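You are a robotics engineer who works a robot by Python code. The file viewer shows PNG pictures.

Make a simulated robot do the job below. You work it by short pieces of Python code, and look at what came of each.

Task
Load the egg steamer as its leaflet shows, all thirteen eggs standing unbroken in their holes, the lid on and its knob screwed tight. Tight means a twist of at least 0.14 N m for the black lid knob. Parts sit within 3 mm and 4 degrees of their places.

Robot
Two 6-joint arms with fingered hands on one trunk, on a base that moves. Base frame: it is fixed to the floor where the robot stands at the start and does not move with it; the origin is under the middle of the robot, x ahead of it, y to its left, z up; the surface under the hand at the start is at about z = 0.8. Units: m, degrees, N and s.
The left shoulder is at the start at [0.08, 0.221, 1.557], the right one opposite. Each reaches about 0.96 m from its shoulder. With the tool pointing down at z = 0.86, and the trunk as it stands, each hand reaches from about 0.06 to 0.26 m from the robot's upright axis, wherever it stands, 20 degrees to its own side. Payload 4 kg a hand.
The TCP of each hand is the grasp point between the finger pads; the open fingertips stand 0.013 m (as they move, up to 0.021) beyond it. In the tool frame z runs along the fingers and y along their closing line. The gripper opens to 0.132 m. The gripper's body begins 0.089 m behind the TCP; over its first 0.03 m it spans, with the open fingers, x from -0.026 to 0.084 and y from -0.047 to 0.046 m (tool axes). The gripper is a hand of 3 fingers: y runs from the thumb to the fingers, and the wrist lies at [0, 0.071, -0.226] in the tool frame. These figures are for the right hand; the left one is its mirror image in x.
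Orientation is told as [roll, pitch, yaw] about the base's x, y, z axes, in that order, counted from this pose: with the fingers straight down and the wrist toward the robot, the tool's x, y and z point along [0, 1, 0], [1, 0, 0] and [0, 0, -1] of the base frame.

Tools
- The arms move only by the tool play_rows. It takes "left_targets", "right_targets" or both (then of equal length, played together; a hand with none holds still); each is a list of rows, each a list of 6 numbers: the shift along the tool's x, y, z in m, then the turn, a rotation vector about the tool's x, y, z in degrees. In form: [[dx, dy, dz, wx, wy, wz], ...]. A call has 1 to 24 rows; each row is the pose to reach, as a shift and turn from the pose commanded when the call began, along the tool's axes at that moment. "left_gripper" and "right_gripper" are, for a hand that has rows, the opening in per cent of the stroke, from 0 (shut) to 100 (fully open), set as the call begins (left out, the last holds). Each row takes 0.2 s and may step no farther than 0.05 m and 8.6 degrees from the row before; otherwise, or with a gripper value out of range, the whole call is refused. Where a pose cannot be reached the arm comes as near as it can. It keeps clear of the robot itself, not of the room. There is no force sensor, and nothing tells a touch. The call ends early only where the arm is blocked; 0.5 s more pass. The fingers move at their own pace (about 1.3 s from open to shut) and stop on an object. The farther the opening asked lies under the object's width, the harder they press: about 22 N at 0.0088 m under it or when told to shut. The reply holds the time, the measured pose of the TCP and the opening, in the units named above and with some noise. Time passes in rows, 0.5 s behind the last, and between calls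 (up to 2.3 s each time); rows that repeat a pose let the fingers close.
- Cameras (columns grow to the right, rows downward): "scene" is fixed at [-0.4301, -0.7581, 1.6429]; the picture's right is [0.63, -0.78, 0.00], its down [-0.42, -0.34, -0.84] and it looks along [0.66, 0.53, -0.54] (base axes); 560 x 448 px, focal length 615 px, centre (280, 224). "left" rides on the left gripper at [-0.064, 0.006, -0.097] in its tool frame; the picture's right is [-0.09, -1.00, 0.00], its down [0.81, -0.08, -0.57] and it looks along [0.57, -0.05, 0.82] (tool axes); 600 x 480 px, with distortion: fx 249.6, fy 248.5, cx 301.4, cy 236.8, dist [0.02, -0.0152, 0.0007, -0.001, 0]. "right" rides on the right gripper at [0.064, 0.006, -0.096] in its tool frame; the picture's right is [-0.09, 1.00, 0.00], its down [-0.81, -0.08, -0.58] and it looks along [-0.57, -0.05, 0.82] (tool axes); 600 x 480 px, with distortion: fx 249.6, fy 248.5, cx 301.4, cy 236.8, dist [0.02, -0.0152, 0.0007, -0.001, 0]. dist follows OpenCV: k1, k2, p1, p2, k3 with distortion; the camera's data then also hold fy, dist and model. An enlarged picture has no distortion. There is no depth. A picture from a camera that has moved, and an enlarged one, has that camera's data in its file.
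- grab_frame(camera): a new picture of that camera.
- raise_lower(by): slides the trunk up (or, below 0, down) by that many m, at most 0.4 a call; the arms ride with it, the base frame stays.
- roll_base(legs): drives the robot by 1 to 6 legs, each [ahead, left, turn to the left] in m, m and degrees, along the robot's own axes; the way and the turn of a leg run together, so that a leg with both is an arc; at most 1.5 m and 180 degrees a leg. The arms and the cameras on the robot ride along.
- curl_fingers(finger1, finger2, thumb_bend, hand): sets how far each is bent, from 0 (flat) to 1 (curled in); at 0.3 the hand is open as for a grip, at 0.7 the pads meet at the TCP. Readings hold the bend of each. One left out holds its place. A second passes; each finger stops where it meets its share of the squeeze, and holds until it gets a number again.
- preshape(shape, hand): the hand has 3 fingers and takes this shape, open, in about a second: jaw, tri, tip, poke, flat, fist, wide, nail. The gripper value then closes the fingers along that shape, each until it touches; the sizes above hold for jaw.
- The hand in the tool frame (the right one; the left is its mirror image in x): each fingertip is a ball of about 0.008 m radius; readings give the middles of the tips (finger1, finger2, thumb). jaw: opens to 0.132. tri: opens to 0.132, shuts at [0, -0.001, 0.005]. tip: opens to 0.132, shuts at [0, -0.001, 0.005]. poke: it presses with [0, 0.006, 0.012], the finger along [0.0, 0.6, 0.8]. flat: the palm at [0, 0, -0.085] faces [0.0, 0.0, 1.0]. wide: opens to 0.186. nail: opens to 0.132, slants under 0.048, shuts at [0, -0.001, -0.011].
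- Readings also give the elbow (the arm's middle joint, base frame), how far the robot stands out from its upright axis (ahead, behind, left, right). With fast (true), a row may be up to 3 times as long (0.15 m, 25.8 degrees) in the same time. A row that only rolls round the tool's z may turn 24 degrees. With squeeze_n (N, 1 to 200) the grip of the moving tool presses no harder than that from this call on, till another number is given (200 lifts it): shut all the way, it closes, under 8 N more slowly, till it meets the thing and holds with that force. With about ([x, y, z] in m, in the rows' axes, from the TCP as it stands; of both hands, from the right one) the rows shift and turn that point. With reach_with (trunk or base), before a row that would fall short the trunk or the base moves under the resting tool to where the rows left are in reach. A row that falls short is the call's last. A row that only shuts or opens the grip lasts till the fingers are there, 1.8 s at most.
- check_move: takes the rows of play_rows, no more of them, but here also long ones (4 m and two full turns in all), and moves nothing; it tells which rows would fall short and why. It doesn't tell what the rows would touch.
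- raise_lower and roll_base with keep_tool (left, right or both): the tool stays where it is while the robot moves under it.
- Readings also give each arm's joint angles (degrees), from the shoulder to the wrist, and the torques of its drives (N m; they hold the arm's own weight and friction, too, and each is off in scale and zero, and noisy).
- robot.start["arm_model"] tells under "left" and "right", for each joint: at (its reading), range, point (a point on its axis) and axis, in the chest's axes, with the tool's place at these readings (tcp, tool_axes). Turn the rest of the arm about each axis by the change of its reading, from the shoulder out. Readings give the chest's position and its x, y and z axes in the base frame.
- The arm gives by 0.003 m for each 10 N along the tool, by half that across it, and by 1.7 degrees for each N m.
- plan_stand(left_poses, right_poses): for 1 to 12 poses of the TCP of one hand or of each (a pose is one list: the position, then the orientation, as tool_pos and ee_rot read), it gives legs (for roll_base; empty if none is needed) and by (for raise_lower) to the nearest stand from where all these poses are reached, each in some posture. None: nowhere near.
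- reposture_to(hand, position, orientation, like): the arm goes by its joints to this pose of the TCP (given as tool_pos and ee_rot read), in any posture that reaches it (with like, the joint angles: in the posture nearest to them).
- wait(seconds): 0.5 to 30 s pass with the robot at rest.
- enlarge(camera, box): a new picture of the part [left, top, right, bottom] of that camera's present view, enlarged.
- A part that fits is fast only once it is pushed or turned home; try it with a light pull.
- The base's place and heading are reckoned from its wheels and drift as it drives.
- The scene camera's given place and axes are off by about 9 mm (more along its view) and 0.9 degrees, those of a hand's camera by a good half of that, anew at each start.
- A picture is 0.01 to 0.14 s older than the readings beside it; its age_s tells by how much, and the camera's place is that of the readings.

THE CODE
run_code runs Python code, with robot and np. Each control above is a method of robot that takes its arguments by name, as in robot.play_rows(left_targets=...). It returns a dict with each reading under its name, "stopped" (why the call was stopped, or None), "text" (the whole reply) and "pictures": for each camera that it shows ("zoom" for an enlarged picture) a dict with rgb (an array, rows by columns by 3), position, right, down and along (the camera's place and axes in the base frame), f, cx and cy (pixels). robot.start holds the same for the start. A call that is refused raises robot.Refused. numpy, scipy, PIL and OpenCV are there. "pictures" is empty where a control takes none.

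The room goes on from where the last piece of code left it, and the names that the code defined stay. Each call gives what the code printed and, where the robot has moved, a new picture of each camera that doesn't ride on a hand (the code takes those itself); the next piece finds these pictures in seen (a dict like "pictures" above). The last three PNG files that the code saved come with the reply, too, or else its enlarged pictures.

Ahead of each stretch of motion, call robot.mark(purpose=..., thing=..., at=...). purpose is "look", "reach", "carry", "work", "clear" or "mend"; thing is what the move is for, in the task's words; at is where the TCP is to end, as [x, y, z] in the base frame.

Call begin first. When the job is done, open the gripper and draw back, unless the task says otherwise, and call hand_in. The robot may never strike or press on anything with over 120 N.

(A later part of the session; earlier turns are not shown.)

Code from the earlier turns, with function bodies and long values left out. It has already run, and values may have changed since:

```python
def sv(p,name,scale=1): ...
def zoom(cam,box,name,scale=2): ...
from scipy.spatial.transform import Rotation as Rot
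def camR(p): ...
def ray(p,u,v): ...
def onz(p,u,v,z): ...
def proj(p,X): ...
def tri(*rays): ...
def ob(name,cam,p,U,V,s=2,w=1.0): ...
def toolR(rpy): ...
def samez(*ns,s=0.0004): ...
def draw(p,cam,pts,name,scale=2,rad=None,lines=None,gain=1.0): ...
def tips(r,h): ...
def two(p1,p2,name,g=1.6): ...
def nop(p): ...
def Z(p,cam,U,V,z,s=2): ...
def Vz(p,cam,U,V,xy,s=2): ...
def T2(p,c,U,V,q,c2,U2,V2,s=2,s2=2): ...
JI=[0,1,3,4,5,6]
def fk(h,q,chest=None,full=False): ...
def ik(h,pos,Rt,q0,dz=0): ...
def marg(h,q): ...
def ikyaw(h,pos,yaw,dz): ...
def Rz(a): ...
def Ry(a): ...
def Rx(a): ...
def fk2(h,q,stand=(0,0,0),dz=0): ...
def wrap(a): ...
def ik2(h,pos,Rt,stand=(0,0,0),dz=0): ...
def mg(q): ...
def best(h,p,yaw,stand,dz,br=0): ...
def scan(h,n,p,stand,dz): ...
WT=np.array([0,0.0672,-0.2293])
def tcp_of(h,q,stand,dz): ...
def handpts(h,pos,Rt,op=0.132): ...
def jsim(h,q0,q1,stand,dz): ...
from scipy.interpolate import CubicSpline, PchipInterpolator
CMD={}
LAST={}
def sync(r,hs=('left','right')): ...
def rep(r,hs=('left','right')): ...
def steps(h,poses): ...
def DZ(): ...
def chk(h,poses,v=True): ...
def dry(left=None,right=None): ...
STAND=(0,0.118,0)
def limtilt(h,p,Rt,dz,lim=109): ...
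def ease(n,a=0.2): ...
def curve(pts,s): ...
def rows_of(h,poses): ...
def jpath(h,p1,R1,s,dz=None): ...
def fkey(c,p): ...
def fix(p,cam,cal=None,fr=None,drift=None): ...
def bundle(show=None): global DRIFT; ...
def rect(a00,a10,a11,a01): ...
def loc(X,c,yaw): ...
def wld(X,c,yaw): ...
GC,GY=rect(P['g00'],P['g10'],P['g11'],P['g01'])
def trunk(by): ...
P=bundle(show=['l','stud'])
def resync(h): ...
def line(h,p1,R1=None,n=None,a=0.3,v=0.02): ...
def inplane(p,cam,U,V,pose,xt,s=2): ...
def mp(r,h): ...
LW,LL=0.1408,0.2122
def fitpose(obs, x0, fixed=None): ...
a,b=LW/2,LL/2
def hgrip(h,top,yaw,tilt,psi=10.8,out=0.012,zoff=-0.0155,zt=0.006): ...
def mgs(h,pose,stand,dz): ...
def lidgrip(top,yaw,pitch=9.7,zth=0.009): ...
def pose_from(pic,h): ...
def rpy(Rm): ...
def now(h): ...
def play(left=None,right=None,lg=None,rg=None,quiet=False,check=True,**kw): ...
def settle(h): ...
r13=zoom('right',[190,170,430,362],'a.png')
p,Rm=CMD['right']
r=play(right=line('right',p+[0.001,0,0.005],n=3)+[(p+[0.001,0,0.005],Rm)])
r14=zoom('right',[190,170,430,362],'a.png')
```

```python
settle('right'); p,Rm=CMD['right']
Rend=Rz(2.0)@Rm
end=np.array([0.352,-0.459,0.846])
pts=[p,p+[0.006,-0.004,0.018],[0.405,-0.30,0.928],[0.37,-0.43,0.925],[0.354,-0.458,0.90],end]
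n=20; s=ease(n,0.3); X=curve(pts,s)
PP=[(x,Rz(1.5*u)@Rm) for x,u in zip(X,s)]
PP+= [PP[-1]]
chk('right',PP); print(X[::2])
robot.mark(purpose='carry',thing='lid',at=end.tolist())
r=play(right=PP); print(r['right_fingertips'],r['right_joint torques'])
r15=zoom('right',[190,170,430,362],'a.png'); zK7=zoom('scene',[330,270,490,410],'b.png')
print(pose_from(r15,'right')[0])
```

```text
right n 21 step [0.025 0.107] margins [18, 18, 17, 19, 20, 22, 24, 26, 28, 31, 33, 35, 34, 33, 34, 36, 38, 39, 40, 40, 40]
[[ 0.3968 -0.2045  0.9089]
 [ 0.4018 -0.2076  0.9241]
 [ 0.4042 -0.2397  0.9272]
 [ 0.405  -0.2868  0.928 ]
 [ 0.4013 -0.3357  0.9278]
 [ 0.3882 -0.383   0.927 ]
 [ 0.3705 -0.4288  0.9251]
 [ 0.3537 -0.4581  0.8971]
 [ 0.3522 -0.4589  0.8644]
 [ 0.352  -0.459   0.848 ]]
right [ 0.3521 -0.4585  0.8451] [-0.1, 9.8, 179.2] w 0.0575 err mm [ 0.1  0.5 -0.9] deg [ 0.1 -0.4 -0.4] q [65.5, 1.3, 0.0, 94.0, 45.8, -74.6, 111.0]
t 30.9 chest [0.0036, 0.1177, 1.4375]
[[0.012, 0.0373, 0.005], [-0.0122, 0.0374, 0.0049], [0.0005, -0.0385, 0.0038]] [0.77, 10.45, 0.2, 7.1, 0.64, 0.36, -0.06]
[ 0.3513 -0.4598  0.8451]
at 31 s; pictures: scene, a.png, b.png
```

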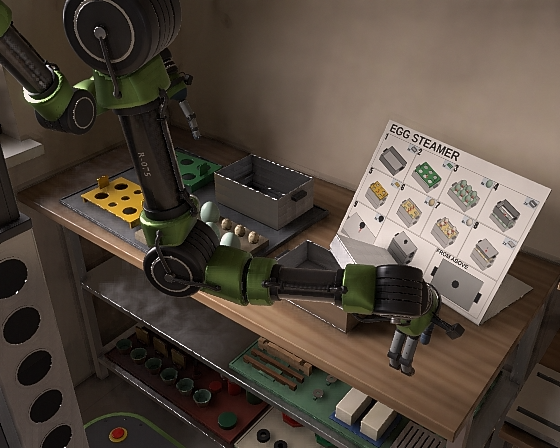

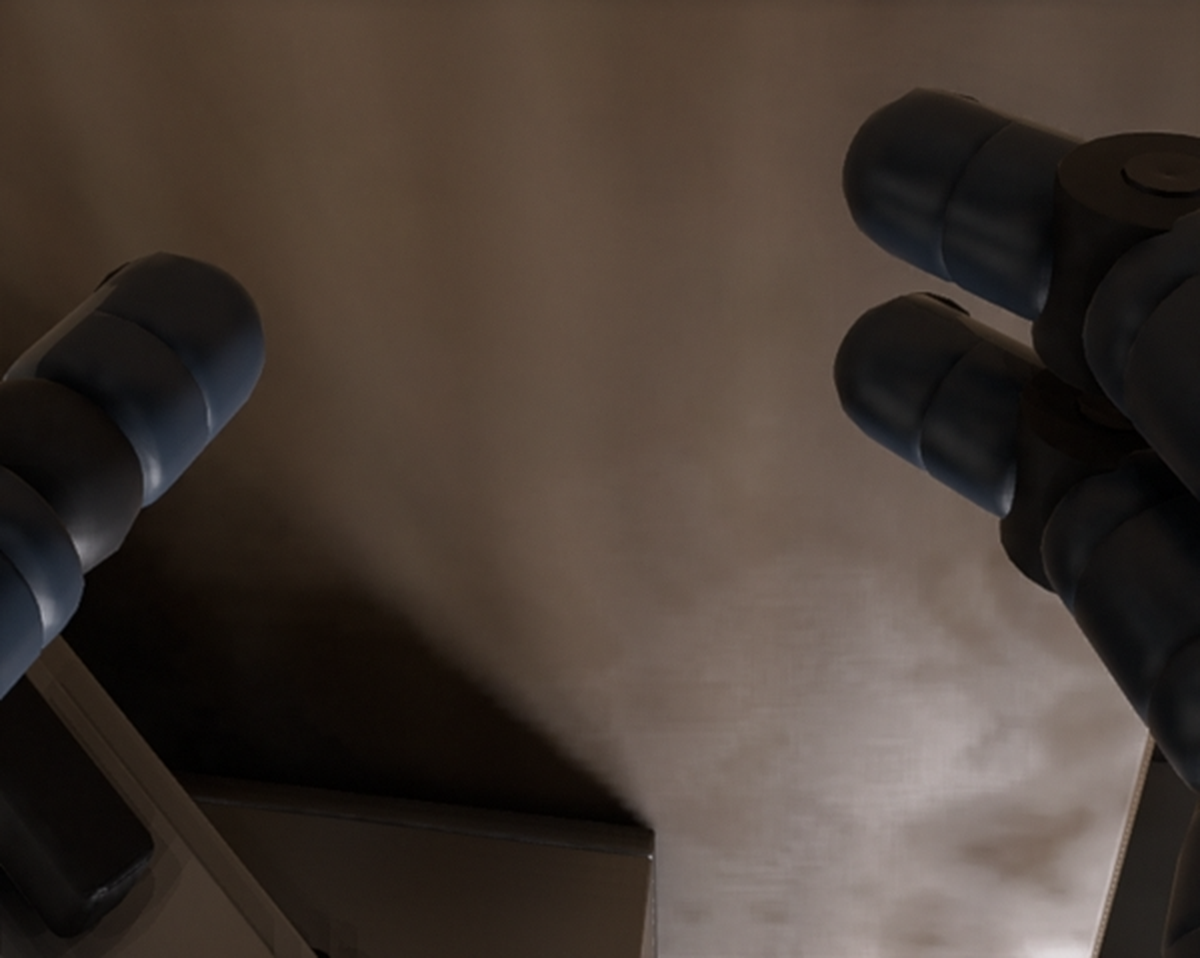

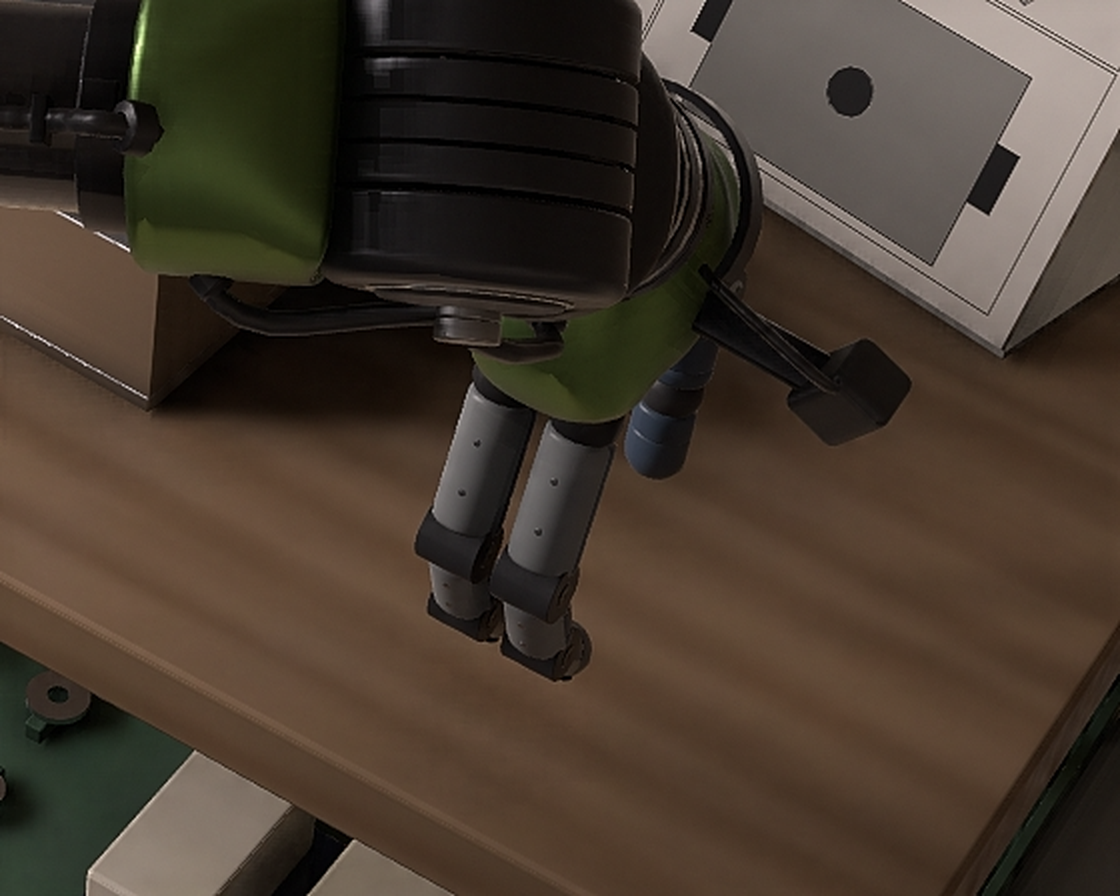

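```python
R5=robot.grab_frame(camera='right')['pictures']['right']; draw(R5,'right',[],'a.png',gain=1.5)
zM=robot.enlarge(camera='scene',box=[265,205,425,335])['pictures']['zoom']; draw(zM,'scene',[],'b.png',gain=1.3)
l8=robot.enlarge(camera='left',box=[470,170,600,290])['pictures']['zoom']; L5=robot.grab_frame(camera='left')['pictures']['left']; draw(L5,'left',[],'c.png',gain=1.2)
```

```text
at 31 s; pictures: a.png, b.png, c.png
```

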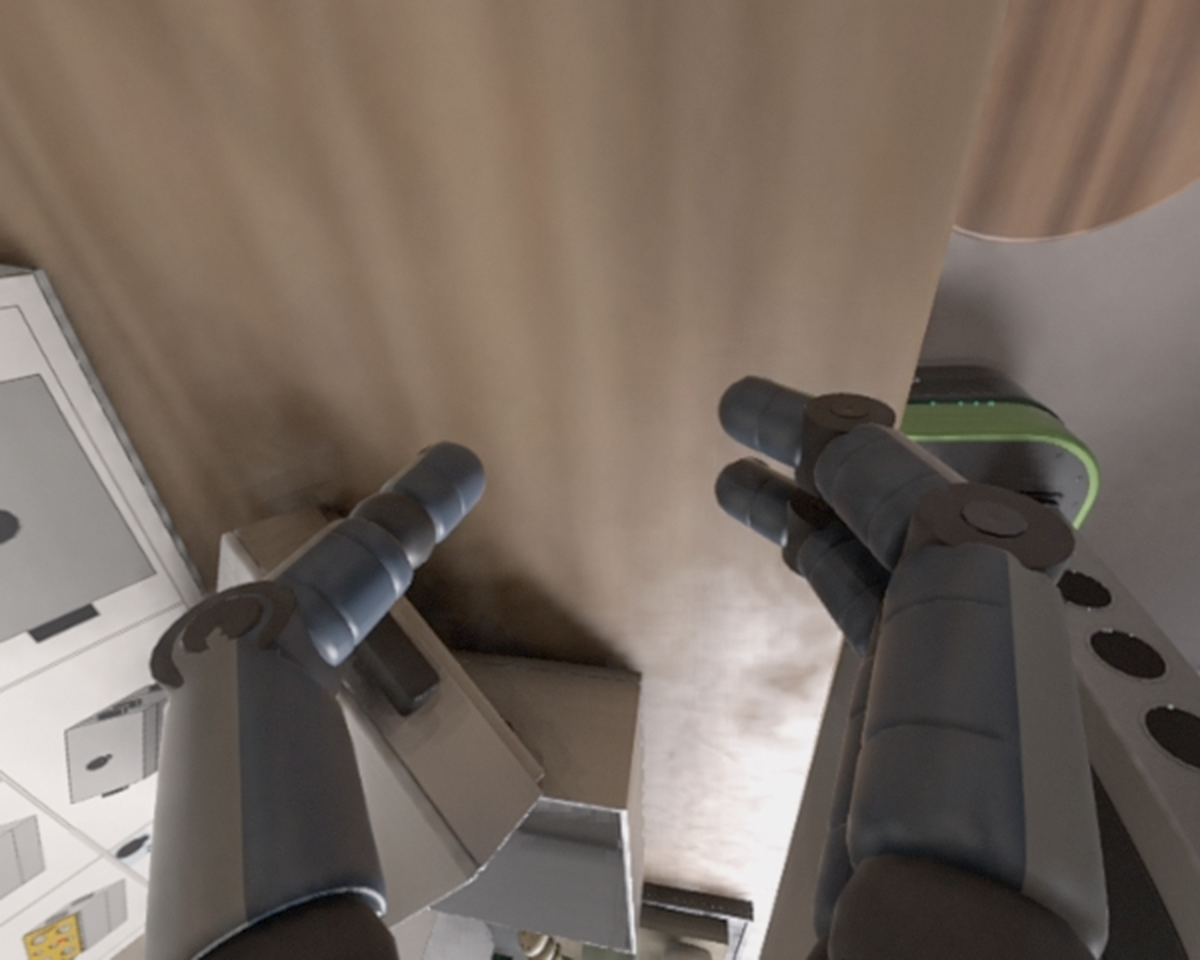

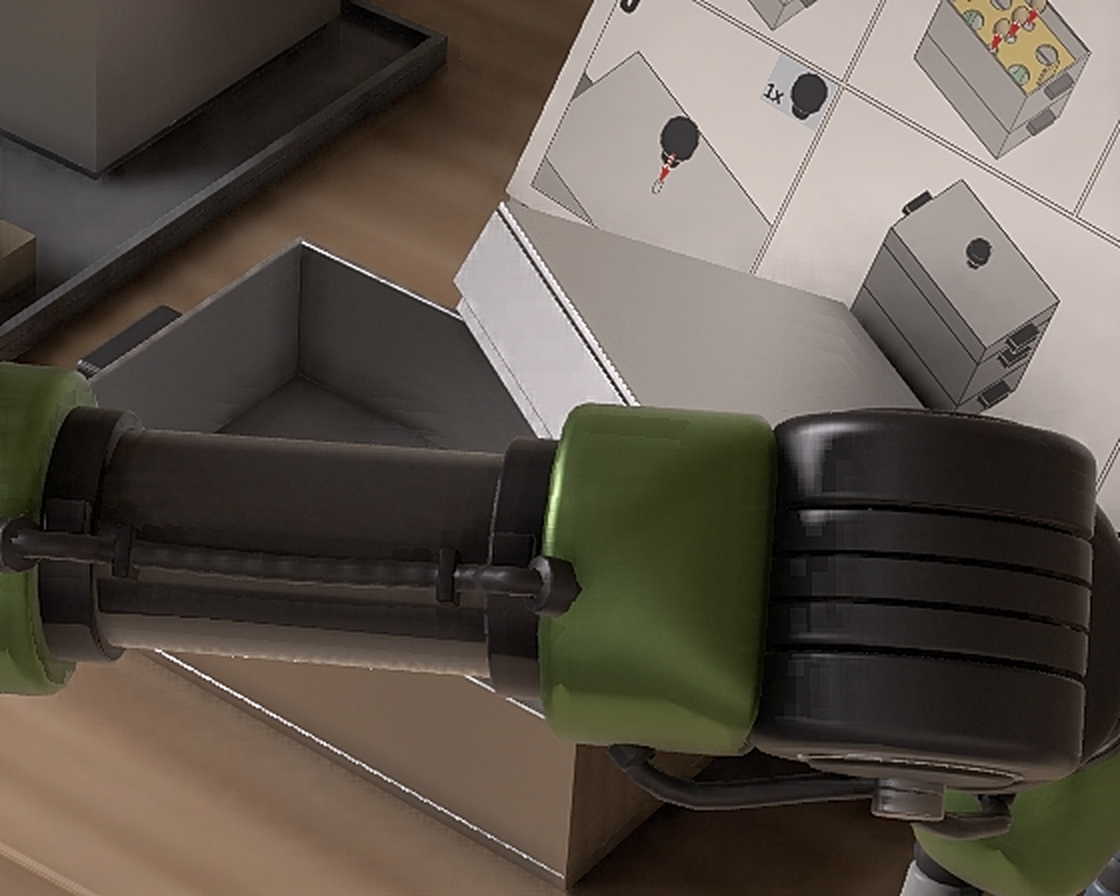

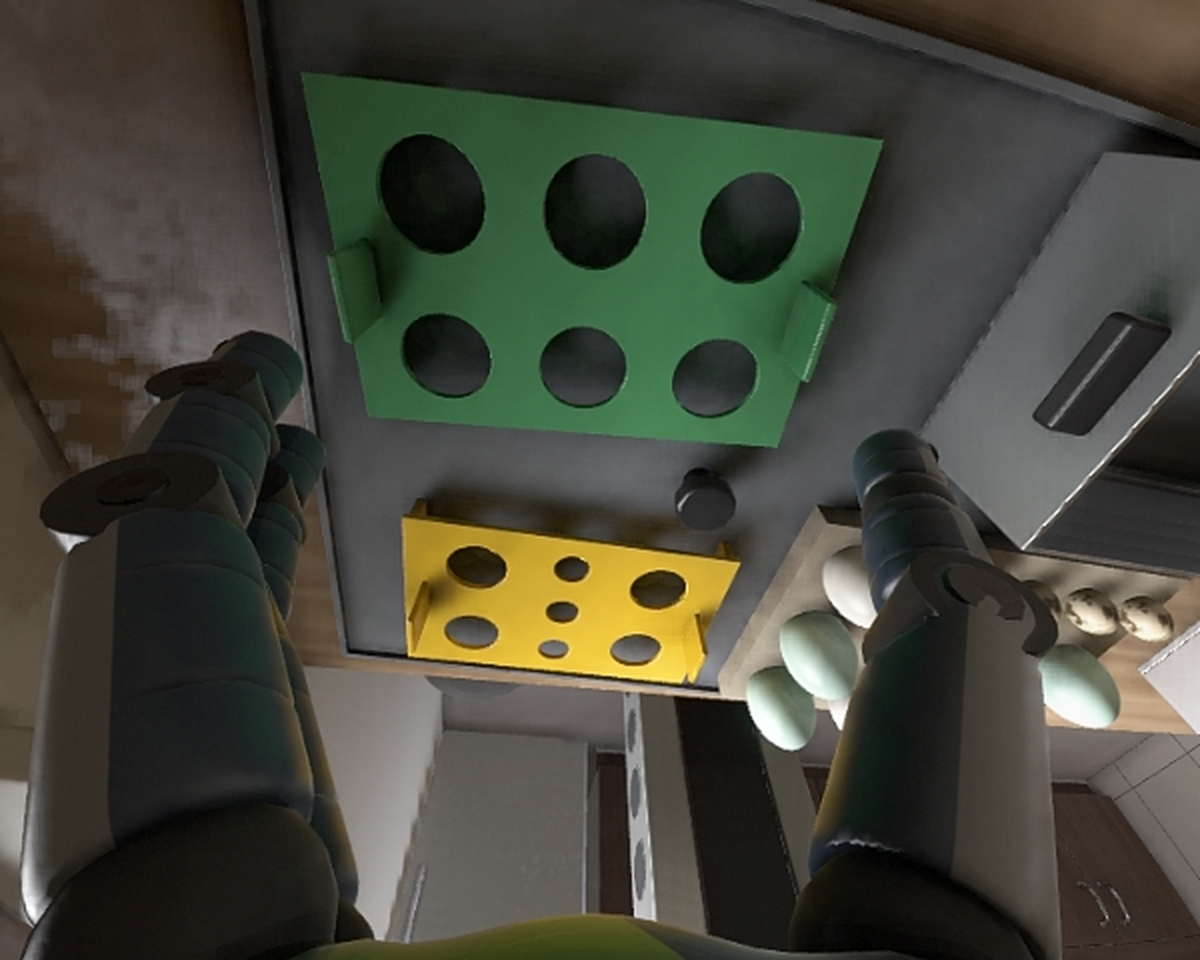

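```python
r16=robot.enlarge(camera='right',box=[80,240,360,464])['pictures']['zoom']; draw(r16,'right',[],'a.png',gain=1.6)
S5=robot.grab_frame(camera='scene')['pictures']['scene']
print('leaflet corners',Z(zM,'scene',506,192,0.805),P['f1'],Z(zK7,'scene',1003,352,0.805),P['f0'])
xl=fitpose([(zM,'scene',501,204,[-a,b,0]),(zM,'scene',455,281,[-a,b,-0.032]),(zM,'scene',845,301,[a,b,0]),(R5,'right',478,868,[-a,-b,0]),(R5,'right',541,795,[-a,-b,-0.032]),(R5,'right',222,535,[a,-b,0])],[0.5,-0.28,0.88,0,45,-10])
```

```text
leaflet corners [ 0.642  -0.1005  0.805 ] [ 0.6193 -0.0989  0.8051] [ 0.5398 -0.5091  0.805 ] [ 0.534  -0.5104  0.8053]
pose [  0.5051  -0.2998   0.8663   0.9717  27.2879 -34.7821] res mm [0.8 0.6 0.1 1.7 1.9 0.6]
at 31 s; pictures: a.png
```

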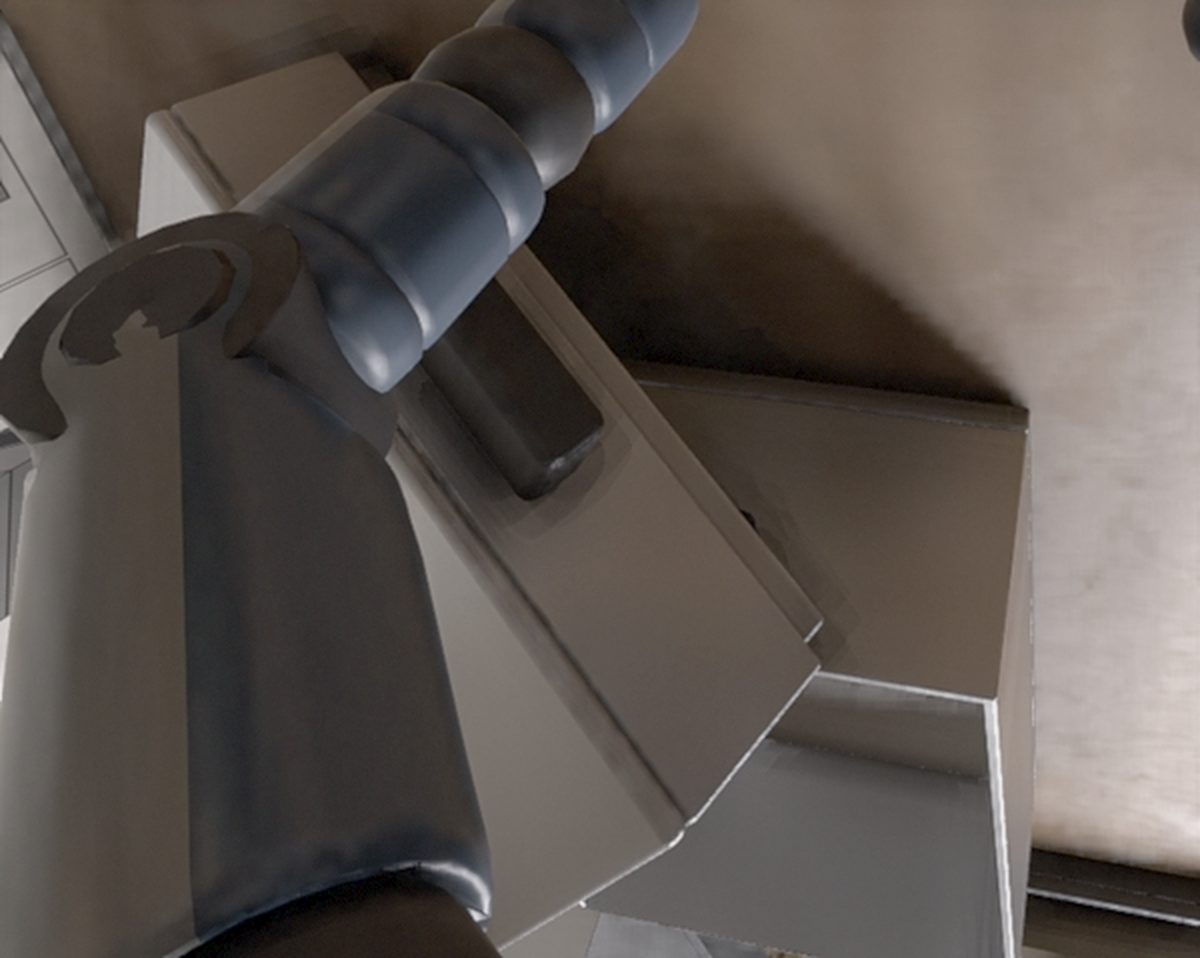

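```python
r17=robot.enlarge(camera='right',box=[400,0,600,300])['pictures']['zoom']; draw(r17,'right',[],'a.png',gain=1.4)
for z in (0.4,0.5,0.6,0.7):
    E=np.array([Z(R5,'right',U,V,z) for U,V in [(952,228),(1000,239),(1040,240),(1100,230),(1150,210),(1198,181)]])
    A=np.c_[2*E[:,:2],np.ones(len(E))]; c=np.linalg.lstsq(A,(E[:,:2]**2).sum(1),rcond=None)[0]; print(z,'centre',c[:2],'r',np.sqrt(c[2]+c[0]**2+c[1]**2),'max y',E[:,1].max())
print('robot base edge',[Z(R5,'right',U,V,0.25) for U,V in [(915,403),(1030,408),(1095,480)]])
def lidpose(x): return x[:3],Rot.from_euler('xyz',x[3:],degrees=True).as_matrix()
def hgrip(h,top,Rl,tilt,flip=True,psi=10.8,out=0.012,zoff=-0.0155,zt=0.005,pitch=0):
    s=1 if h=='left' else -1
    yaw=(180-s*psi) if flip else s*psi
    Rt=Rl@Rx(-s*tilt)@Ry(pitch)@toolR([0,0,yaw])
    c=np.array(top,float)+Rl@[0,s*(LL/2+out),zoff]
    inner=np.sign((Rt.T@(Rl@[0,-s,0]))[0])
    return c-Rt@np.array([inner*0.006,-0.0005,zt]),Rt
lt,Rl=lidpose(xl)
for h in ('left','right'):
  for flip in (True,False):
    for tl in (0,15,30):
        g=hgrip(h,lt,Rl,tl,flip); print(h,flip,tl,g[0],'wrist',g[0]+g[1]@WT,[np.round(ik2(h,*g,(0,sy,0),-0.15)[0][[0,1,3,4,5,6]]) if ik2(h,*g,(0,sy,0),-0.15) else None for sy in (0.118,-0.05,-0.25)])
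```

```text
0.4 centre [ 0.0376 -0.5653] r 0.16319031468583003 max y -0.40278447542606843
0.5 centre [ 0.0912 -0.5584] r 0.13298885903398056 max y -0.42600906389336857
0.6 centre [ 0.1448 -0.5516] r 0.1027874033821235 max y -0.44923365236066876
0.7 centre [ 0.1984 -0.5447] r 0.07258594773027467 max y -0.47245824082796894
robot base edge [array([ 0.0376, -0.1617,  0.25  ]), array([-0.1062, -0.151 ,  0.25  ]), array([-0.2284, -0.0313,  0.25  ])]
left True 0 [ 0.5733 -0.1959  0.8585] wrist [ 0.6165 -0.2153  1.0927] [None, None, array([-19.,  30.,  64.,   9., -85., 155.])]
left True 15 [ 0.5733 -0.1945  0.857 ] wrist [ 0.6464 -0.1627  1.0823] [None, None, array([-13.,  33.,  57.,  22., -85., 156.])]
left True 30 [ 0.5729 -0.1935  0.8553] wrist [ 0.6677 -0.1104  1.0583] [None, None, array([ -8.,  37.,  47.,  34., -83., 157.])]
left False 0 [ 0.5724 -0.1952  0.8591] wrist [ 0.7119 -0.2816  1.0328] [None, None, None]
left False 15 [ 0.5724 -0.1939  0.8576] wrist [ 0.7419 -0.229   1.0223] [None, None, None]
left False 30 [ 0.572  -0.1928  0.8559] wrist [ 0.7631 -0.1767  0.9984] [None, None, None]
right True 0 [ 0.4302 -0.3986  0.8548] wrist [ 0.4588 -0.4386  1.0886] [array([ 42.,  20.,  80.,   9., -89., 165.]), array([  24.,    5.,   99.,    5.,  -91., -177.]), array([  -5.,    0.,  105.,   -2.,  -91., -149.])]
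right True 15 [ 0.4289 -0.399   0.8532] wrist [ 0.4195 -0.484   1.0763] [array([ 48.,  20.,  77.,  22., -88., 167.]), array([  32.,    3.,  100.,   18.,  -88., -176.]), array([   2.,   -6.,  110.,    9.,  -82., -147.])]
right True 30 [ 0.4278 -0.399   0.8515] wrist [ 0.3778 -0.521   1.0507] [array([ 55.,  21.,  72.,  34., -87., 169.]), array([  40.,    1.,   98.,   32.,  -84., -176.]), array([  10.,  -12.,  112.,   20.,  -71., -148.])]
right False 0 [ 0.4292 -0.3979  0.8554] wrist [ 0.5543 -0.5048  1.0287] [None, array([  26.,   24.,   64.,   32., -150.,   39.]), array([   4.,   15.,   77.,   58., -137.,   71.])]
right False 15 [ 0.428  -0.3984  0.8538] wrist [ 0.515  -0.5503  1.0164] [None, array([  33.,   22.,   64.,   42., -148.,   36.]), array([  10.,    9.,   82.,   64., -133.,   64.])]
right False 30 [ 0.4269 -0.3983  0.8521] wrist [ 0.4732 -0.5873  0.9908] [None, array([  39.,   21.,   62.,   51., -146.,   31.]), array([  17.,    5.,   84.,   71., -129.,   54.])]
at 31 s; pictures: a.png
```

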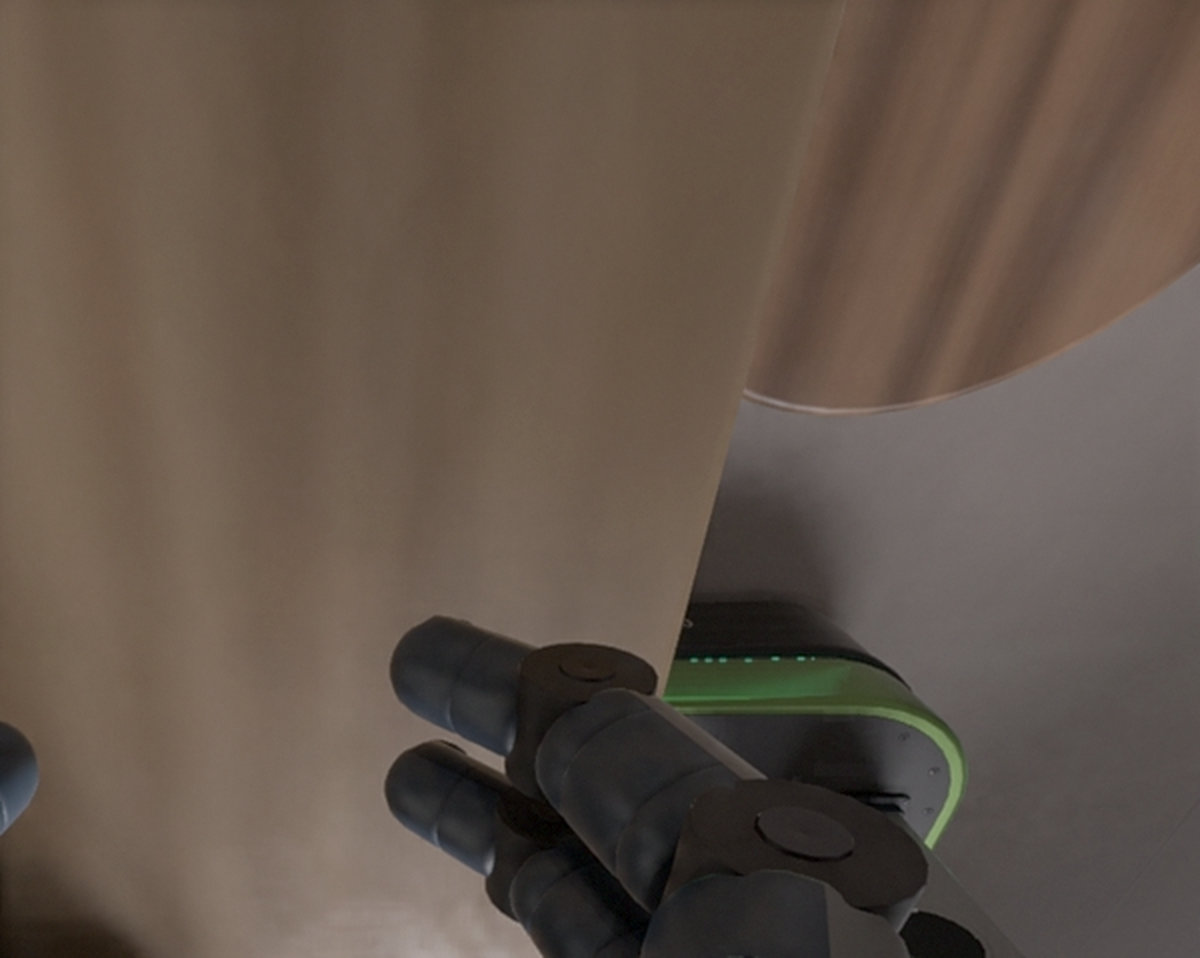

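```python
xl=fitpose([(zM,'scene',501,204,[-a,b,0]),(zM,'scene',455,281,[-a,b,-0.032]),(zM,'scene',845,301,[a,b,0]),(r16,'right',683,838,[-a,-b,0]),(r16,'right',820,668,[-a,-b,-0.032]),(r16,'right',146,116,[a,-b,0]),(r16,'right',340,53,[a,-b,-0.032]),(r16,'right',823,622,[-a+0.004,-b+0.004,-0.039])],xl)
xb=fitpose([(zM,'scene',301,239,[a,b,0]),(zM,'scene',567,889,[-a,-b,-0.0595]),(r16,'right',1028,409,[-a,-b,-0.0595]),(r16,'right',997,699,[-a,-b,0]),(R5,'right',635,952,[-a,b,0])],[0.434,-0.206,0.86,0,0,-2],{2:(0.8597,0.0003),3:(0,0.02),4:(0,0.02)})
lt,Rl=lidpose(xl); print('low corners z',[(lt+Rl@[a-0.004,s_*(b-0.004),-0.039])[2] for s_ in (1,-1)])
F1=Z(zM,'scene',506,192,0.805); F0=Z(zK7,'scene',1003,352,0.805)
fd=(F1-F0)/np.linalg.norm(F1-F0); fn=np.array([-fd[1],fd[0],0]); fn*=-1 if fn[0]>0 else 1
lean=np.arctan2(0.145,0.263); FN=fn*np.cos(lean)+np.array([0,0,np.sin(lean)])
def leafd(X): 
    X=np.atleast_2d(X); t=(X-F0)@fd; d=(X-F0)@FN; return np.where((t>-0.0)&(t<0.43),d,np.hypot(np.maximum(d,0),np.maximum(-t,t-0.43))).min()
def boxd(X,c,hs): 
    q=np.abs(X-c)-hs; return np.linalg.norm(np.maximum(q,0),axis=1)+np.minimum(q.max(1),0)
LIDB=[([0,0,-0.0015],[a,b,0.0015])]+[([s_*(a-0.003),0,-0.0195],[0.003,b,0.0195]) for s_ in (1,-1)]+[([0,s_*(b-0.003),-0.0195],[a,0.003,0.0195]) for s_ in (1,-1)]+[([0,s_*(b+0.009),-0.0155],[0.02,0.009,0.0055]) for s_ in (1,-1)]
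BC=xb[:3].copy(); BY=xb[5]
bp=[[a,y,z] for y in np.linspace(-b,b,50) for z in (0,-0.02,-0.04)]+[[x,-b,z] for x in np.linspace(-a,a,35) for z in (0,-0.02,-0.04)]+[[x,-b-0.018,z] for x in np.linspace(-.02,.02,9) for z in (-0.01,-0.021)]
bp=np.array([wld(x,BC,BY) for x in bp])
def lidclear(t,Rl_):
    X=(bp-t)@Rl_; d=min(boxd(X,np.array(c),np.array(h_)).min() for c,h_ in LIDB)
    cs=np.array([t+Rl_@[sx*a,sy*b,z] for sx in (1,-1) for sy in (1,-1) for z in (0,-0.032)])
    return d,leafd(cs),cs[:,0].min(),cs[:,1].min()
EDGE=np.array([a-0.004,0,-0.039])
def onedge(e,yaw,roll):
    Rl_=Rz(yaw)@Ry(roll); return np.array([e[0],e[1],0.8002])-Rl_@EDGE,Rl_
e0=lt+Rl@EDGE; print(e0,lidclear(lt,Rl))
U=Rz(xl[5])@[1,0,0]; V=Rz(xl[5])@[0,1,0]
K=[(*e0[:2],xl[5],xl[4])]
for du,dv,yaw,roll in [(0.002,-0.03,xl[5],34),(0.012,-0.07,xl[5],41),(0.027,-0.105,xl[5]+1,46),(0.042,-0.14,-28,45)]: K.append((*(e0+U*du+V*dv)[:2],yaw,roll))
K+=[(0.462,-0.478,-12,38),(0.445,-0.468,3,22),(0.436,-0.455,10,0)]
K=np.array(K); f=PchipInterpolator(np.arange(len(K)),K,axis=0)
for u in np.arange(0,len(K)-0.99,0.5):
    k=f(u); t,R_=onedge(k[:2],k[2],k[3]); g=hgrip('right',t,R_,12); o=ik2('right',*g,STAND,DZ())
    print(u,k,np.round(np.array(lidclear(t,R_))*1000),np.round(o[0][JI]) if o else None,'hand-leaf %.0f'%(1000*leafd(np.array([g[0]+g[1]@v for v in ([0.084,0.006,-0.096],[0,-0.07,-0.046],[0,-0.046,-0.12])]))))
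```

```text
pose [  0.5037  -0.3009   0.8675   0.9119  27.652  -34.6685] res mm [1.1 0.4 0.5 1.  1.  0.5 0.6 0.7]
pose [ 0.4318 -0.208   0.8599 -0.0035  0.0007 -2.9815] res mm [0.2 1.2 0.3 0.7 0.2]
low corners z [np.float64(0.8035632450878439), np.float64(0.8006847178435789)]
[ 0.5376 -0.3235  0.8021] (np.float64(0.0015623956281192997), np.float64(0.0038517239293831126), np.float64(0.37953852966524015), np.float64(-0.42313170103706044))
0.0 [  0.5376  -0.3235 -34.6685  27.652 ] [  -1.    3.  380. -423.] [ 47.  21.  73.  19. -84. 165.] hand-leaf 77
0.5 [  0.5298  -0.335  -34.6685  30.7465] [   1.    7.  376. -436.] [ 48.  24.  68.  18. -86. 164.] hand-leaf 78
1.0 [  0.5222  -0.3493 -34.6685  34.    ] [   3.    8.  372. -451.] [ 49.  28.  61.  17. -86. 163.] hand-leaf 77
1.5 [  0.5143  -0.3677 -34.6685  37.6031] [   5.    8.  368. -470.] [ 50.  34.  51.  16. -86. 162.] hand-leaf 75
2.0 [  0.5076  -0.3879 -34.6685  41.    ] [   7.    8.  366. -491.] [ 52.  41.  37.  15. -83. 160.] hand-leaf 76
2.5 [  0.5035  -0.4066 -34.381   44.2292] [   9.    5.  367. -511.] None hand-leaf 80
3.0 [  0.5001  -0.4252 -33.6685  46.    ] [   8.    4.  366. -531.] None hand-leaf 88
3.5 [  0.4968  -0.4458 -31.6681  45.7188] [   7.    6.  364. -552.] None hand-leaf 100
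4.0 [  0.4925  -0.4625 -28.      45.    ] [  22.   11.  362. -570.] None hand-leaf 110
4.5 [  0.4785  -0.473  -20.8891  42.4986] [  22.   34.  351. -583.] None hand-leaf 118
5.0 [  0.462  -0.478 -12.     38.   ] [  16.   64.  339. -587.] None hand-leaf 120
5.5 [ 0.4522 -0.4744 -3.7577 31.0984] [  16.   91.  332. -582.] None hand-leaf 114
6.0 [ 0.445 -0.468  3.    22.   ] [  15.  100.  315. -580.] None hand-leaf 110
6.5 [ 0.4397 -0.4619  7.3182 11.8092] [  23.   95.  295. -584.] None hand-leaf 113
7.0 [ 0.436 -0.455 10.     0.   ] [  18.   90.  283. -583.] None hand-leaf 121
at 31 s; pictures: none, as the robot has not moved
```

```python
for dz in (-0.15,-0.18,-0.21):
  for tl,pt in ((5,0),(15,0),(15,-7),(5,-7)):
    o_=[]
    for u in np.arange(0,len(K)-0.99,1):
        k=f(u); t,R_=onedge(k[:2],k[2],k[3]); g=hgrip('right',t,R_,tl,pitch=pt); o=ik2('right',*g,STAND,dz)
        o_.append('%3.0f %4.0f %3.0f'%tuple(o[0][[3,5,6]]) if o else '      -     ')
    print(dz,tl,pt,' | '.join(o_))
```

```text
-0.15 5 0  79  -89 166 |  69  -92 164 |  49  -91 160 |       -      |       -      |       -      |  37  -83 111 |  49  -87  93
-0.15 15 0  77  -89 167 |  66  -91 166 |  45  -90 163 |       -      |       -      |       -      |       -      |       -     
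-0.15 15 -7  85  -85 167 |  75  -89 166 |  59  -90 163 |  32  -83 159 |       -      |       -      |       -      |       -     
-0.15 5 -7  87  -85 165 |  78  -89 163 |  62  -90 160 |  39  -85 156 |       -      |       -      |  46  -85 109 |  50  -87  90
-0.18 5 0  84  -94 167 |  73  -97 165 |  56  -96 161 |  24  -87 157 |       -      |       -      |  45  -89 113 |  56  -91  97
-0.18 15 0  82  -93 169 |  71  -96 167 |  52  -96 164 |       -      |       -      |       -      |       -      |  34  -91  95
-0.18 15 -7  89  -89 169 |  80  -93 167 |  64  -95 165 |  42  -90 161 |       -      |       -      |  32  -87 112 |  37  -92  93
-0.18 5 -7  91  -90 166 |  82  -94 164 |  67  -95 161 |  47  -92 157 |  24  -81 148 |  32  -84 130 |  52  -90 112 |  57  -91  94
-0.21 5 0  87  -98 168 |  78 -101 166 |  61 -101 162 |  36  -95 158 |       -      |       -      |  51  -94 115 |  61  -95 100
-0.21 15 0  86  -98 171 |  75 -101 169 |  58 -101 166 |  29  -93 161 |       -      |       -      |  29  -91 115 |  43  -96 100
-0.21 15 -7  93  -93 170 |  84  -98 169 |  69  -99 166 |  49  -96 162 |  22  -85 152 |       -      |  41  -93 116 |  46  -96  99
-0.21 5 -7  94  -94 167 |  86  -98 165 |  71 -100 162 |  53  -97 158 |  36  -90 150 |  40  -90 132 |  58  -94 114 |  62  -94  98
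at 31 s; pictures: none, as the robot has not moved
```

```python
K=[(*e0[:2],xl[5],xl[4])]
for du,dv,yaw,roll in [(0.002,-0.03,xl[5],34),(0.012,-0.07,xl[5],40),(0.026,-0.105,xl[5]+1,43),(0.040,-0.135,-27,41)]: K.append((*(e0+U*du+V*dv)[:2],yaw,roll))
K+=[(0.468,-0.470,-10,32),(0.446,-0.460,8,19),(0.427,-0.442,25,0)]
K=np.array(K); f=PchipInterpolator(np.arange(len(K)),K,axis=0)
for u in np.arange(0,len(K)-0.99,0.5):
    k=f(u); t,R_=onedge(k[:2],k[2],k[3]); g=hgrip('right',t,R_,6,pitch=-2)
    print(u,k,np.round(np.array(lidclear(t,R_))*1000),[np.round(o[0][[3,5,6]]) if o else None for o in (ik2('right',*g,STAND,dz) for dz in (-0.20,-0.22,-0.24))])
print(t)
print(ik2('left',[.613,.417,.87],toolR([0,0,94]),STAND,-0.22))
```

```text
0.0 [  0.5376  -0.3235 -34.6685  27.652 ] [  -1.    3.  380. -423.] [array([ 88., -96., 168.]), array([ 90., -99., 168.]), array([  93., -102.,  169.])]
0.5 [  0.5298  -0.335  -34.6685  30.8701] [   2.    6.  376. -436.] [array([ 84., -98., 167.]), array([  86., -101.,  167.]), array([  88., -103.,  168.])]
1.0 [  0.5222  -0.3493 -34.6685  34.    ] [   3.    8.  372. -451.] [array([ 78., -99., 166.]), array([  81., -102.,  166.]), array([  83., -105.,  167.])]
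1.5 [  0.5144  -0.3678 -34.6685  37.2711] [   4.    8.  368. -470.] [array([  72., -100.,  164.]), array([  74., -103.,  165.]), array([  77., -106.,  165.])]
2.0 [  0.5076  -0.3879 -34.6685  40.    ] [   5.    8.  365. -491.] [array([ 64., -99., 162.]), array([  67., -102.,  163.]), array([  69., -105.,  164.])]
2.5 [  0.5029  -0.4067 -34.3859  42.    ] [   5.    7.  363. -511.] [array([ 56., -98., 160.]), array([  59., -101.,  161.]), array([  62., -104.,  162.])]
3.0 [  0.4992  -0.4247 -33.6685  43.    ] [   3.    7.  361. -529.] [array([ 48., -96., 158.]), array([ 52., -99., 159.]), array([  55., -102.,  159.])]
3.5 [  0.4968  -0.443  -31.3142  42.4091] [   1.    9.  359. -549.] [array([ 40., -92., 154.]), array([ 44., -96., 155.]), array([ 48., -99., 156.])]
4.0 [  0.4937  -0.4573 -27.      41.    ] [  13.   16.  358. -565.] [array([ 31., -88., 149.]), array([ 37., -92., 149.]), array([ 42., -96., 150.])]
4.5 [  0.4827  -0.4659 -19.4883  37.4205] [  11.   37.  349. -575.] [array([ 32., -87., 140.]), array([ 38., -92., 141.]), array([ 43., -95., 142.])]
5.0 [  0.468  -0.47  -10.     32.   ] [   7.   67.  339. -579.] [array([ 39., -89., 130.]), array([ 44., -93., 131.]), array([ 48., -96., 132.])]
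5.5 [ 0.4566 -0.4666 -1.     26.1001] [  10.   95.  335. -573.] [array([ 46., -91., 120.]), array([ 50., -95., 121.]), array([ 53., -98., 122.])]
6.0 [ 0.446 -0.46   8.    19.   ] [  16.   87.  305. -583.] [array([ 51., -94., 110.]), array([ 54., -97., 111.]), array([  58., -100.,  113.])]
6.5 [ 0.4361 -0.4521 16.6232 10.3203] [  16.   77.  278. -592.] [array([ 52., -96.,  99.]), array([ 56., -99., 101.]), array([  59., -102.,  103.])]
7.0 [ 0.427 -0.442 25.     0.   ] [  24.   65.  258. -596.] [array([ 48., -98.,  87.]), array([  52., -101.,   89.]), array([  56., -104.,   92.])]
[ 0.3668 -0.4701  0.8392]
[array([  15.3788,   28.2224,    0.    ,   80.504 ,   42.4068, -111.4852,   93.8175]), array([  15.3788,   28.2224,    0.    ,   80.504 , -137.5932,  111.4852,  -86.1825])]
at 31 s; pictures: none, as the robot has not moved
```

```python
gp,gR=hgrip('right',lt,Rl,6,pitch=-2,psi=11.5)
robot.mark(purpose='mend',thing='lid',at=gp.tolist())
r=robot.preshape(shape='wide',hand='left'); rep(r,[])
settle('right'); settle('left')
hov=gp+np.array([-0.004,-0.008,0.04+0.08]); print(ik2('right',hov,gR,STAND,-0.12)[0])
p0,Rc=CMD['right']; s=ease(10,0.3); X=curve([p0,[0.375,-0.45,0.93],hov],s); rv=Rot.from_matrix(gR@Rc.T).as_rotvec()
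PP=[(x,Rot.from_rotvec(rv*u**1.3).as_matrix()@Rc) for x,u in zip(X,s)]
chk('right',PP)
LP=line('left',[GC[0],GC[1],0.958],toolR([0,0,90+GY]),n=4); chk('left',LP)
r=play(LP,PP,lg=62,rg=29)
r=trunk(-0.08)
r18=robot.enlarge(camera='right',box=[150,110,450,350])['pictures']['zoom']
def lidlines(t,R_):
    Ls=[[t+R_@[sx*a,sy*b,z] for sx,sy in ((-1,-1),(1,-1),(1,1),(-1,1),(-1,-1))] for z in (0,-0.032)]
    for s_ in (1,-1): Ls+=[[t+R_@[sx*0.02,s_*(b+e),z] for sx,e in ((-1,0),(-1,.018),(1,.018),(1,0))] for z in (-0.01,-0.021)]
    return Ls
draw(r18,'right',[],'a.png',lines=lidlines(lt,Rl),gain=1.5)
zN=robot.enlarge(camera='scene',box=[300,215,460,345])['pictures']['zoom']; draw(zN,'scene',[],'b.png',lines=lidlines(lt,Rl),gain=1.3)
```

```text
t 31.8 chest [0.0035, 0.1177, 1.4375]
[  45.6707   21.9492    0.       91.9167   15.322  -101.6966  167.9214]
right n 10 step [0.024 7.065] margins [40, 39, 36, 32, 28, 23, 15, 9, 5, 4]
left n 4 step [0.003 0.094] margins [6, 5, 5, 5]
left [0.6116 0.4139 0.9597] [-0.1, 0.1, 93.7] w 0.1154 err mm [-1.6 -2.7  1.7] deg [-0.1 -0.1 -0.1] q [15.7, 27.4, 0.0, 79.7, 42.3, -110.6, 92.1]
right [ 0.4244 -0.4082  0.9764] [-12.0, -23.9, 157.8] w 0.054 err mm [ 0.  -0.2  0.8] deg [0.  0.1 0.3] q [45.9, 21.0, 0.0, 93.7, 15.5, -102.3, 167.7]
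t 34.3 chest [0.0046, 0.1176, 1.4362]
left [0.6121 0.4158 0.8794] [-0.1, 0.1, 93.7] w 0.1154 err mm [-1.1 -0.8  1.4] deg [-0.1 -0.1 -0.1] q [15.8, 27.5, 0.0, 79.8, 42.4, -110.7, 92.2]
right [ 0.4241 -0.4067  0.8975] [-11.8, -23.7, 157.9] w 0.054 err mm [-0.3  1.3  1.9] deg [-0.2  0.   0.4] q [45.9, 21.0, 0.0, 93.8, 15.6, -102.4, 167.7]
t 36.0 chest [0.003, 0.1177, 1.3566]
at 36 s; pictures: scene, a.png, b.png
```

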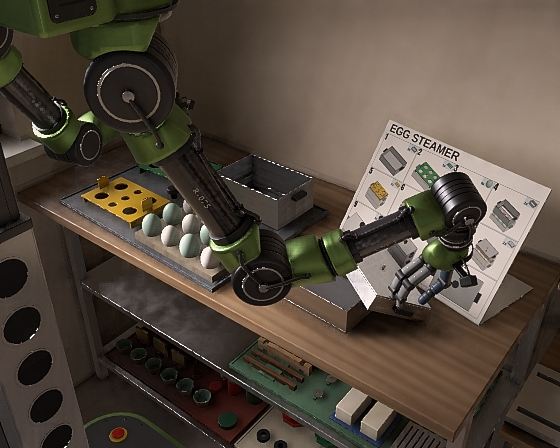

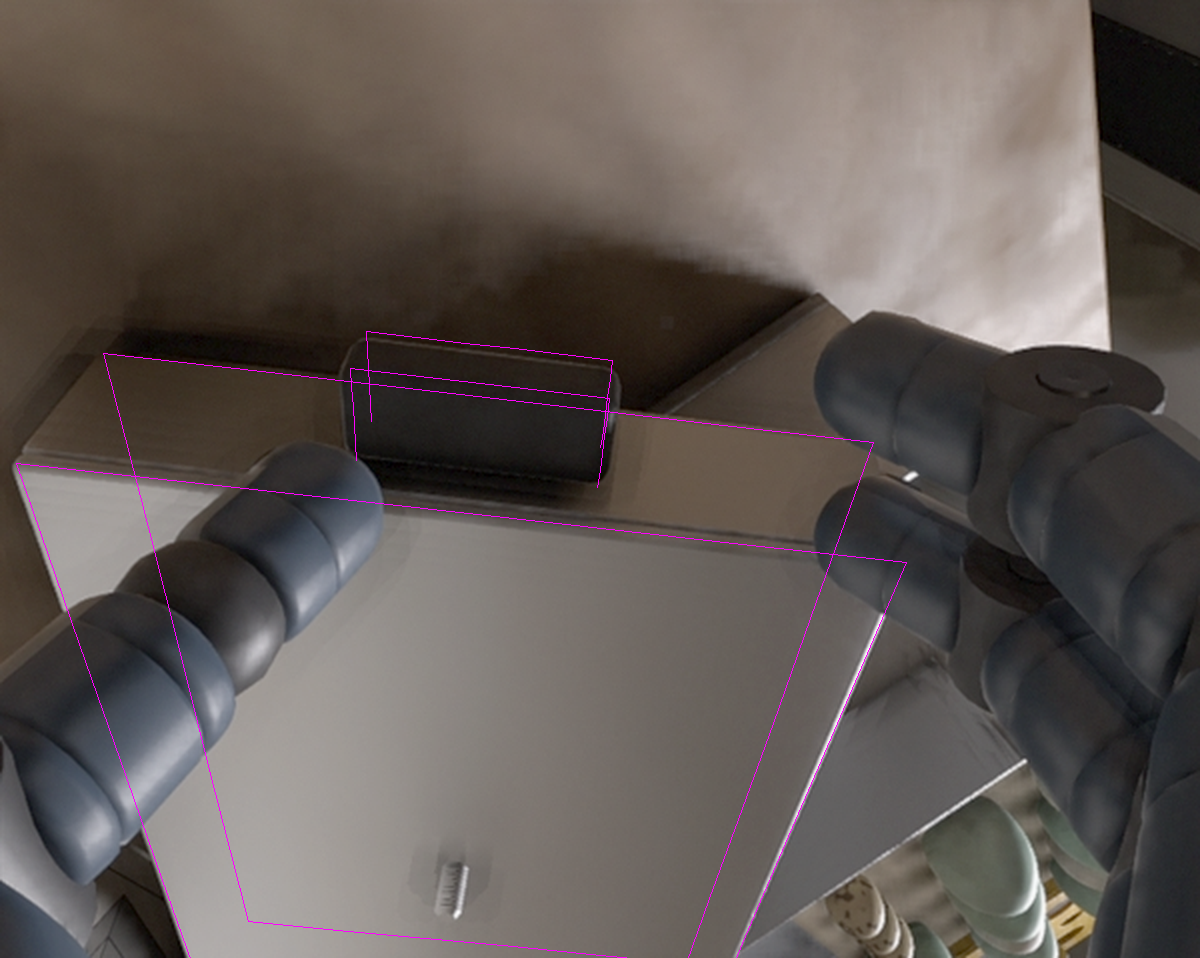

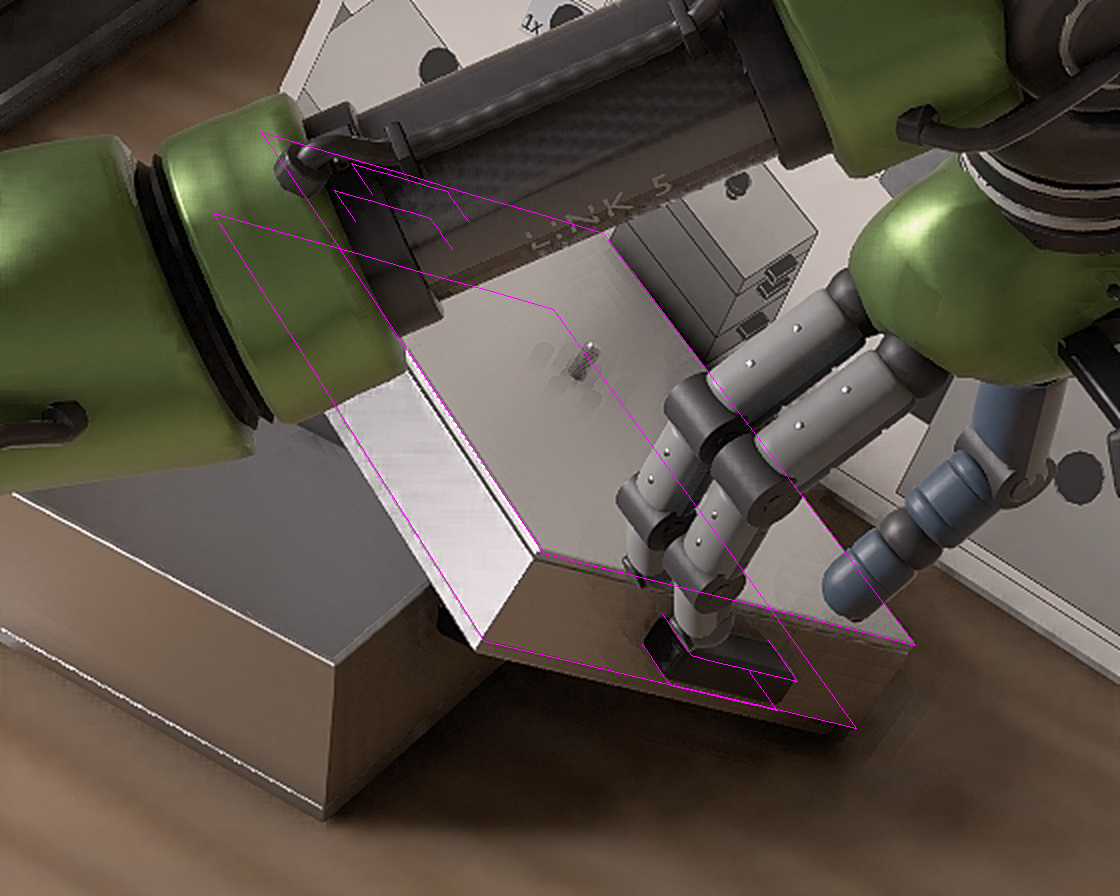

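```python
xl2=fitpose([(r18,'right',13,463,[a,-b,0]),(r18,'right',104,353,[a,-b,-0.032]),(r18,'right',447,912,[0,0,0.011]),(zN,'scene',538,551,[-a,-b,0]),(zN,'scene',477,648,[-a,-b,-0.032]),(zN,'scene',914,646,[a,-b,0]),(zM,'scene',501,204,[-a,b,0]),(zM,'scene',845,301,[a,b,0])],xl)
lt,Rl=lidpose(xl2)
def inlid(p,c,U,V,ax,val):
    o,d=ray(fix(p,c),U/2,V/2); o=Rl.T@(o-lt); d=Rl.T@d; return o+d*(val-o[ax])/d[ax]
print([inlid(r18,'right',U,V,2,-0.0105) for U,V in [(340,385),(621,405),(480,458),(480,382)]],inlid(r18,'right',480,347,2,-0.0205))
gp,gR=hgrip('right',lt,Rl,6,pitch=-2,psi=11.0,out=0.0115)
settle('right'); p0=CMD['right'][0]
X=curve([p0,gp+Rl@[0,-0.004,0.02],gp],ease(6,0.35))
r=play(right=[(x,gR) for x in X]+[(gp,gR)],rg=30); print(r['right_fingertips'])
r19=robot.enlarge(camera='right',box=[210,170,410,330])['pictures']['zoom']; draw(r19,'right',[],'a.png',lines=lidlines(lt,Rl),gain=1.5)
zO=robot.enlarge(camera='scene',box=[370,275,450,340])['pictures']['zoom']; draw(zO,'scene',[],'b.png',gain=1.6)
pp,RR=pose_from(r19,'right'); print([Rl.T@(pp+RR@t-lt)+[0,b,0] for t in np.array(r['right_fingertips'])])
```

```text
pose [  0.5045  -0.2999   0.8664   0.8912  27.0429 -35.0034] res mm [0.8 0.5 1.1 1.3 1.5 0.2 0.4 0.4]
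[array([ 0.0221, -0.1208, -0.0105]), array([-0.0221, -0.1231, -0.0105]), array([-0.0003, -0.1094, -0.0105]), array([ 0.0002, -0.1244, -0.0105])] [ 0.0015 -0.1244 -0.0205]
right [ 0.4298 -0.3974  0.8525] [-11.7, -23.4, 156.6] w 0.0553 err mm [ 0.9  0.9 -2. ] deg [ 0.1  0.1 -0.1] q [44.6, 18.5, 0.0, 90.0, 14.7, -95.3, 167.9]
t 37.7 chest [0.0032, 0.1178, 1.3565]
[[0.0119, 0.0365, 0.0062], [-0.0118, 0.0359, 0.0048], [-0.0002, -0.037, 0.004]]
[array([-0.0331, -0.0342, -0.0214]), array([-0.0371, -0.0111, -0.0177]), array([ 0.0366, -0.0089, -0.0142])]
at 38 s; pictures: scene, a.png, b.png
```

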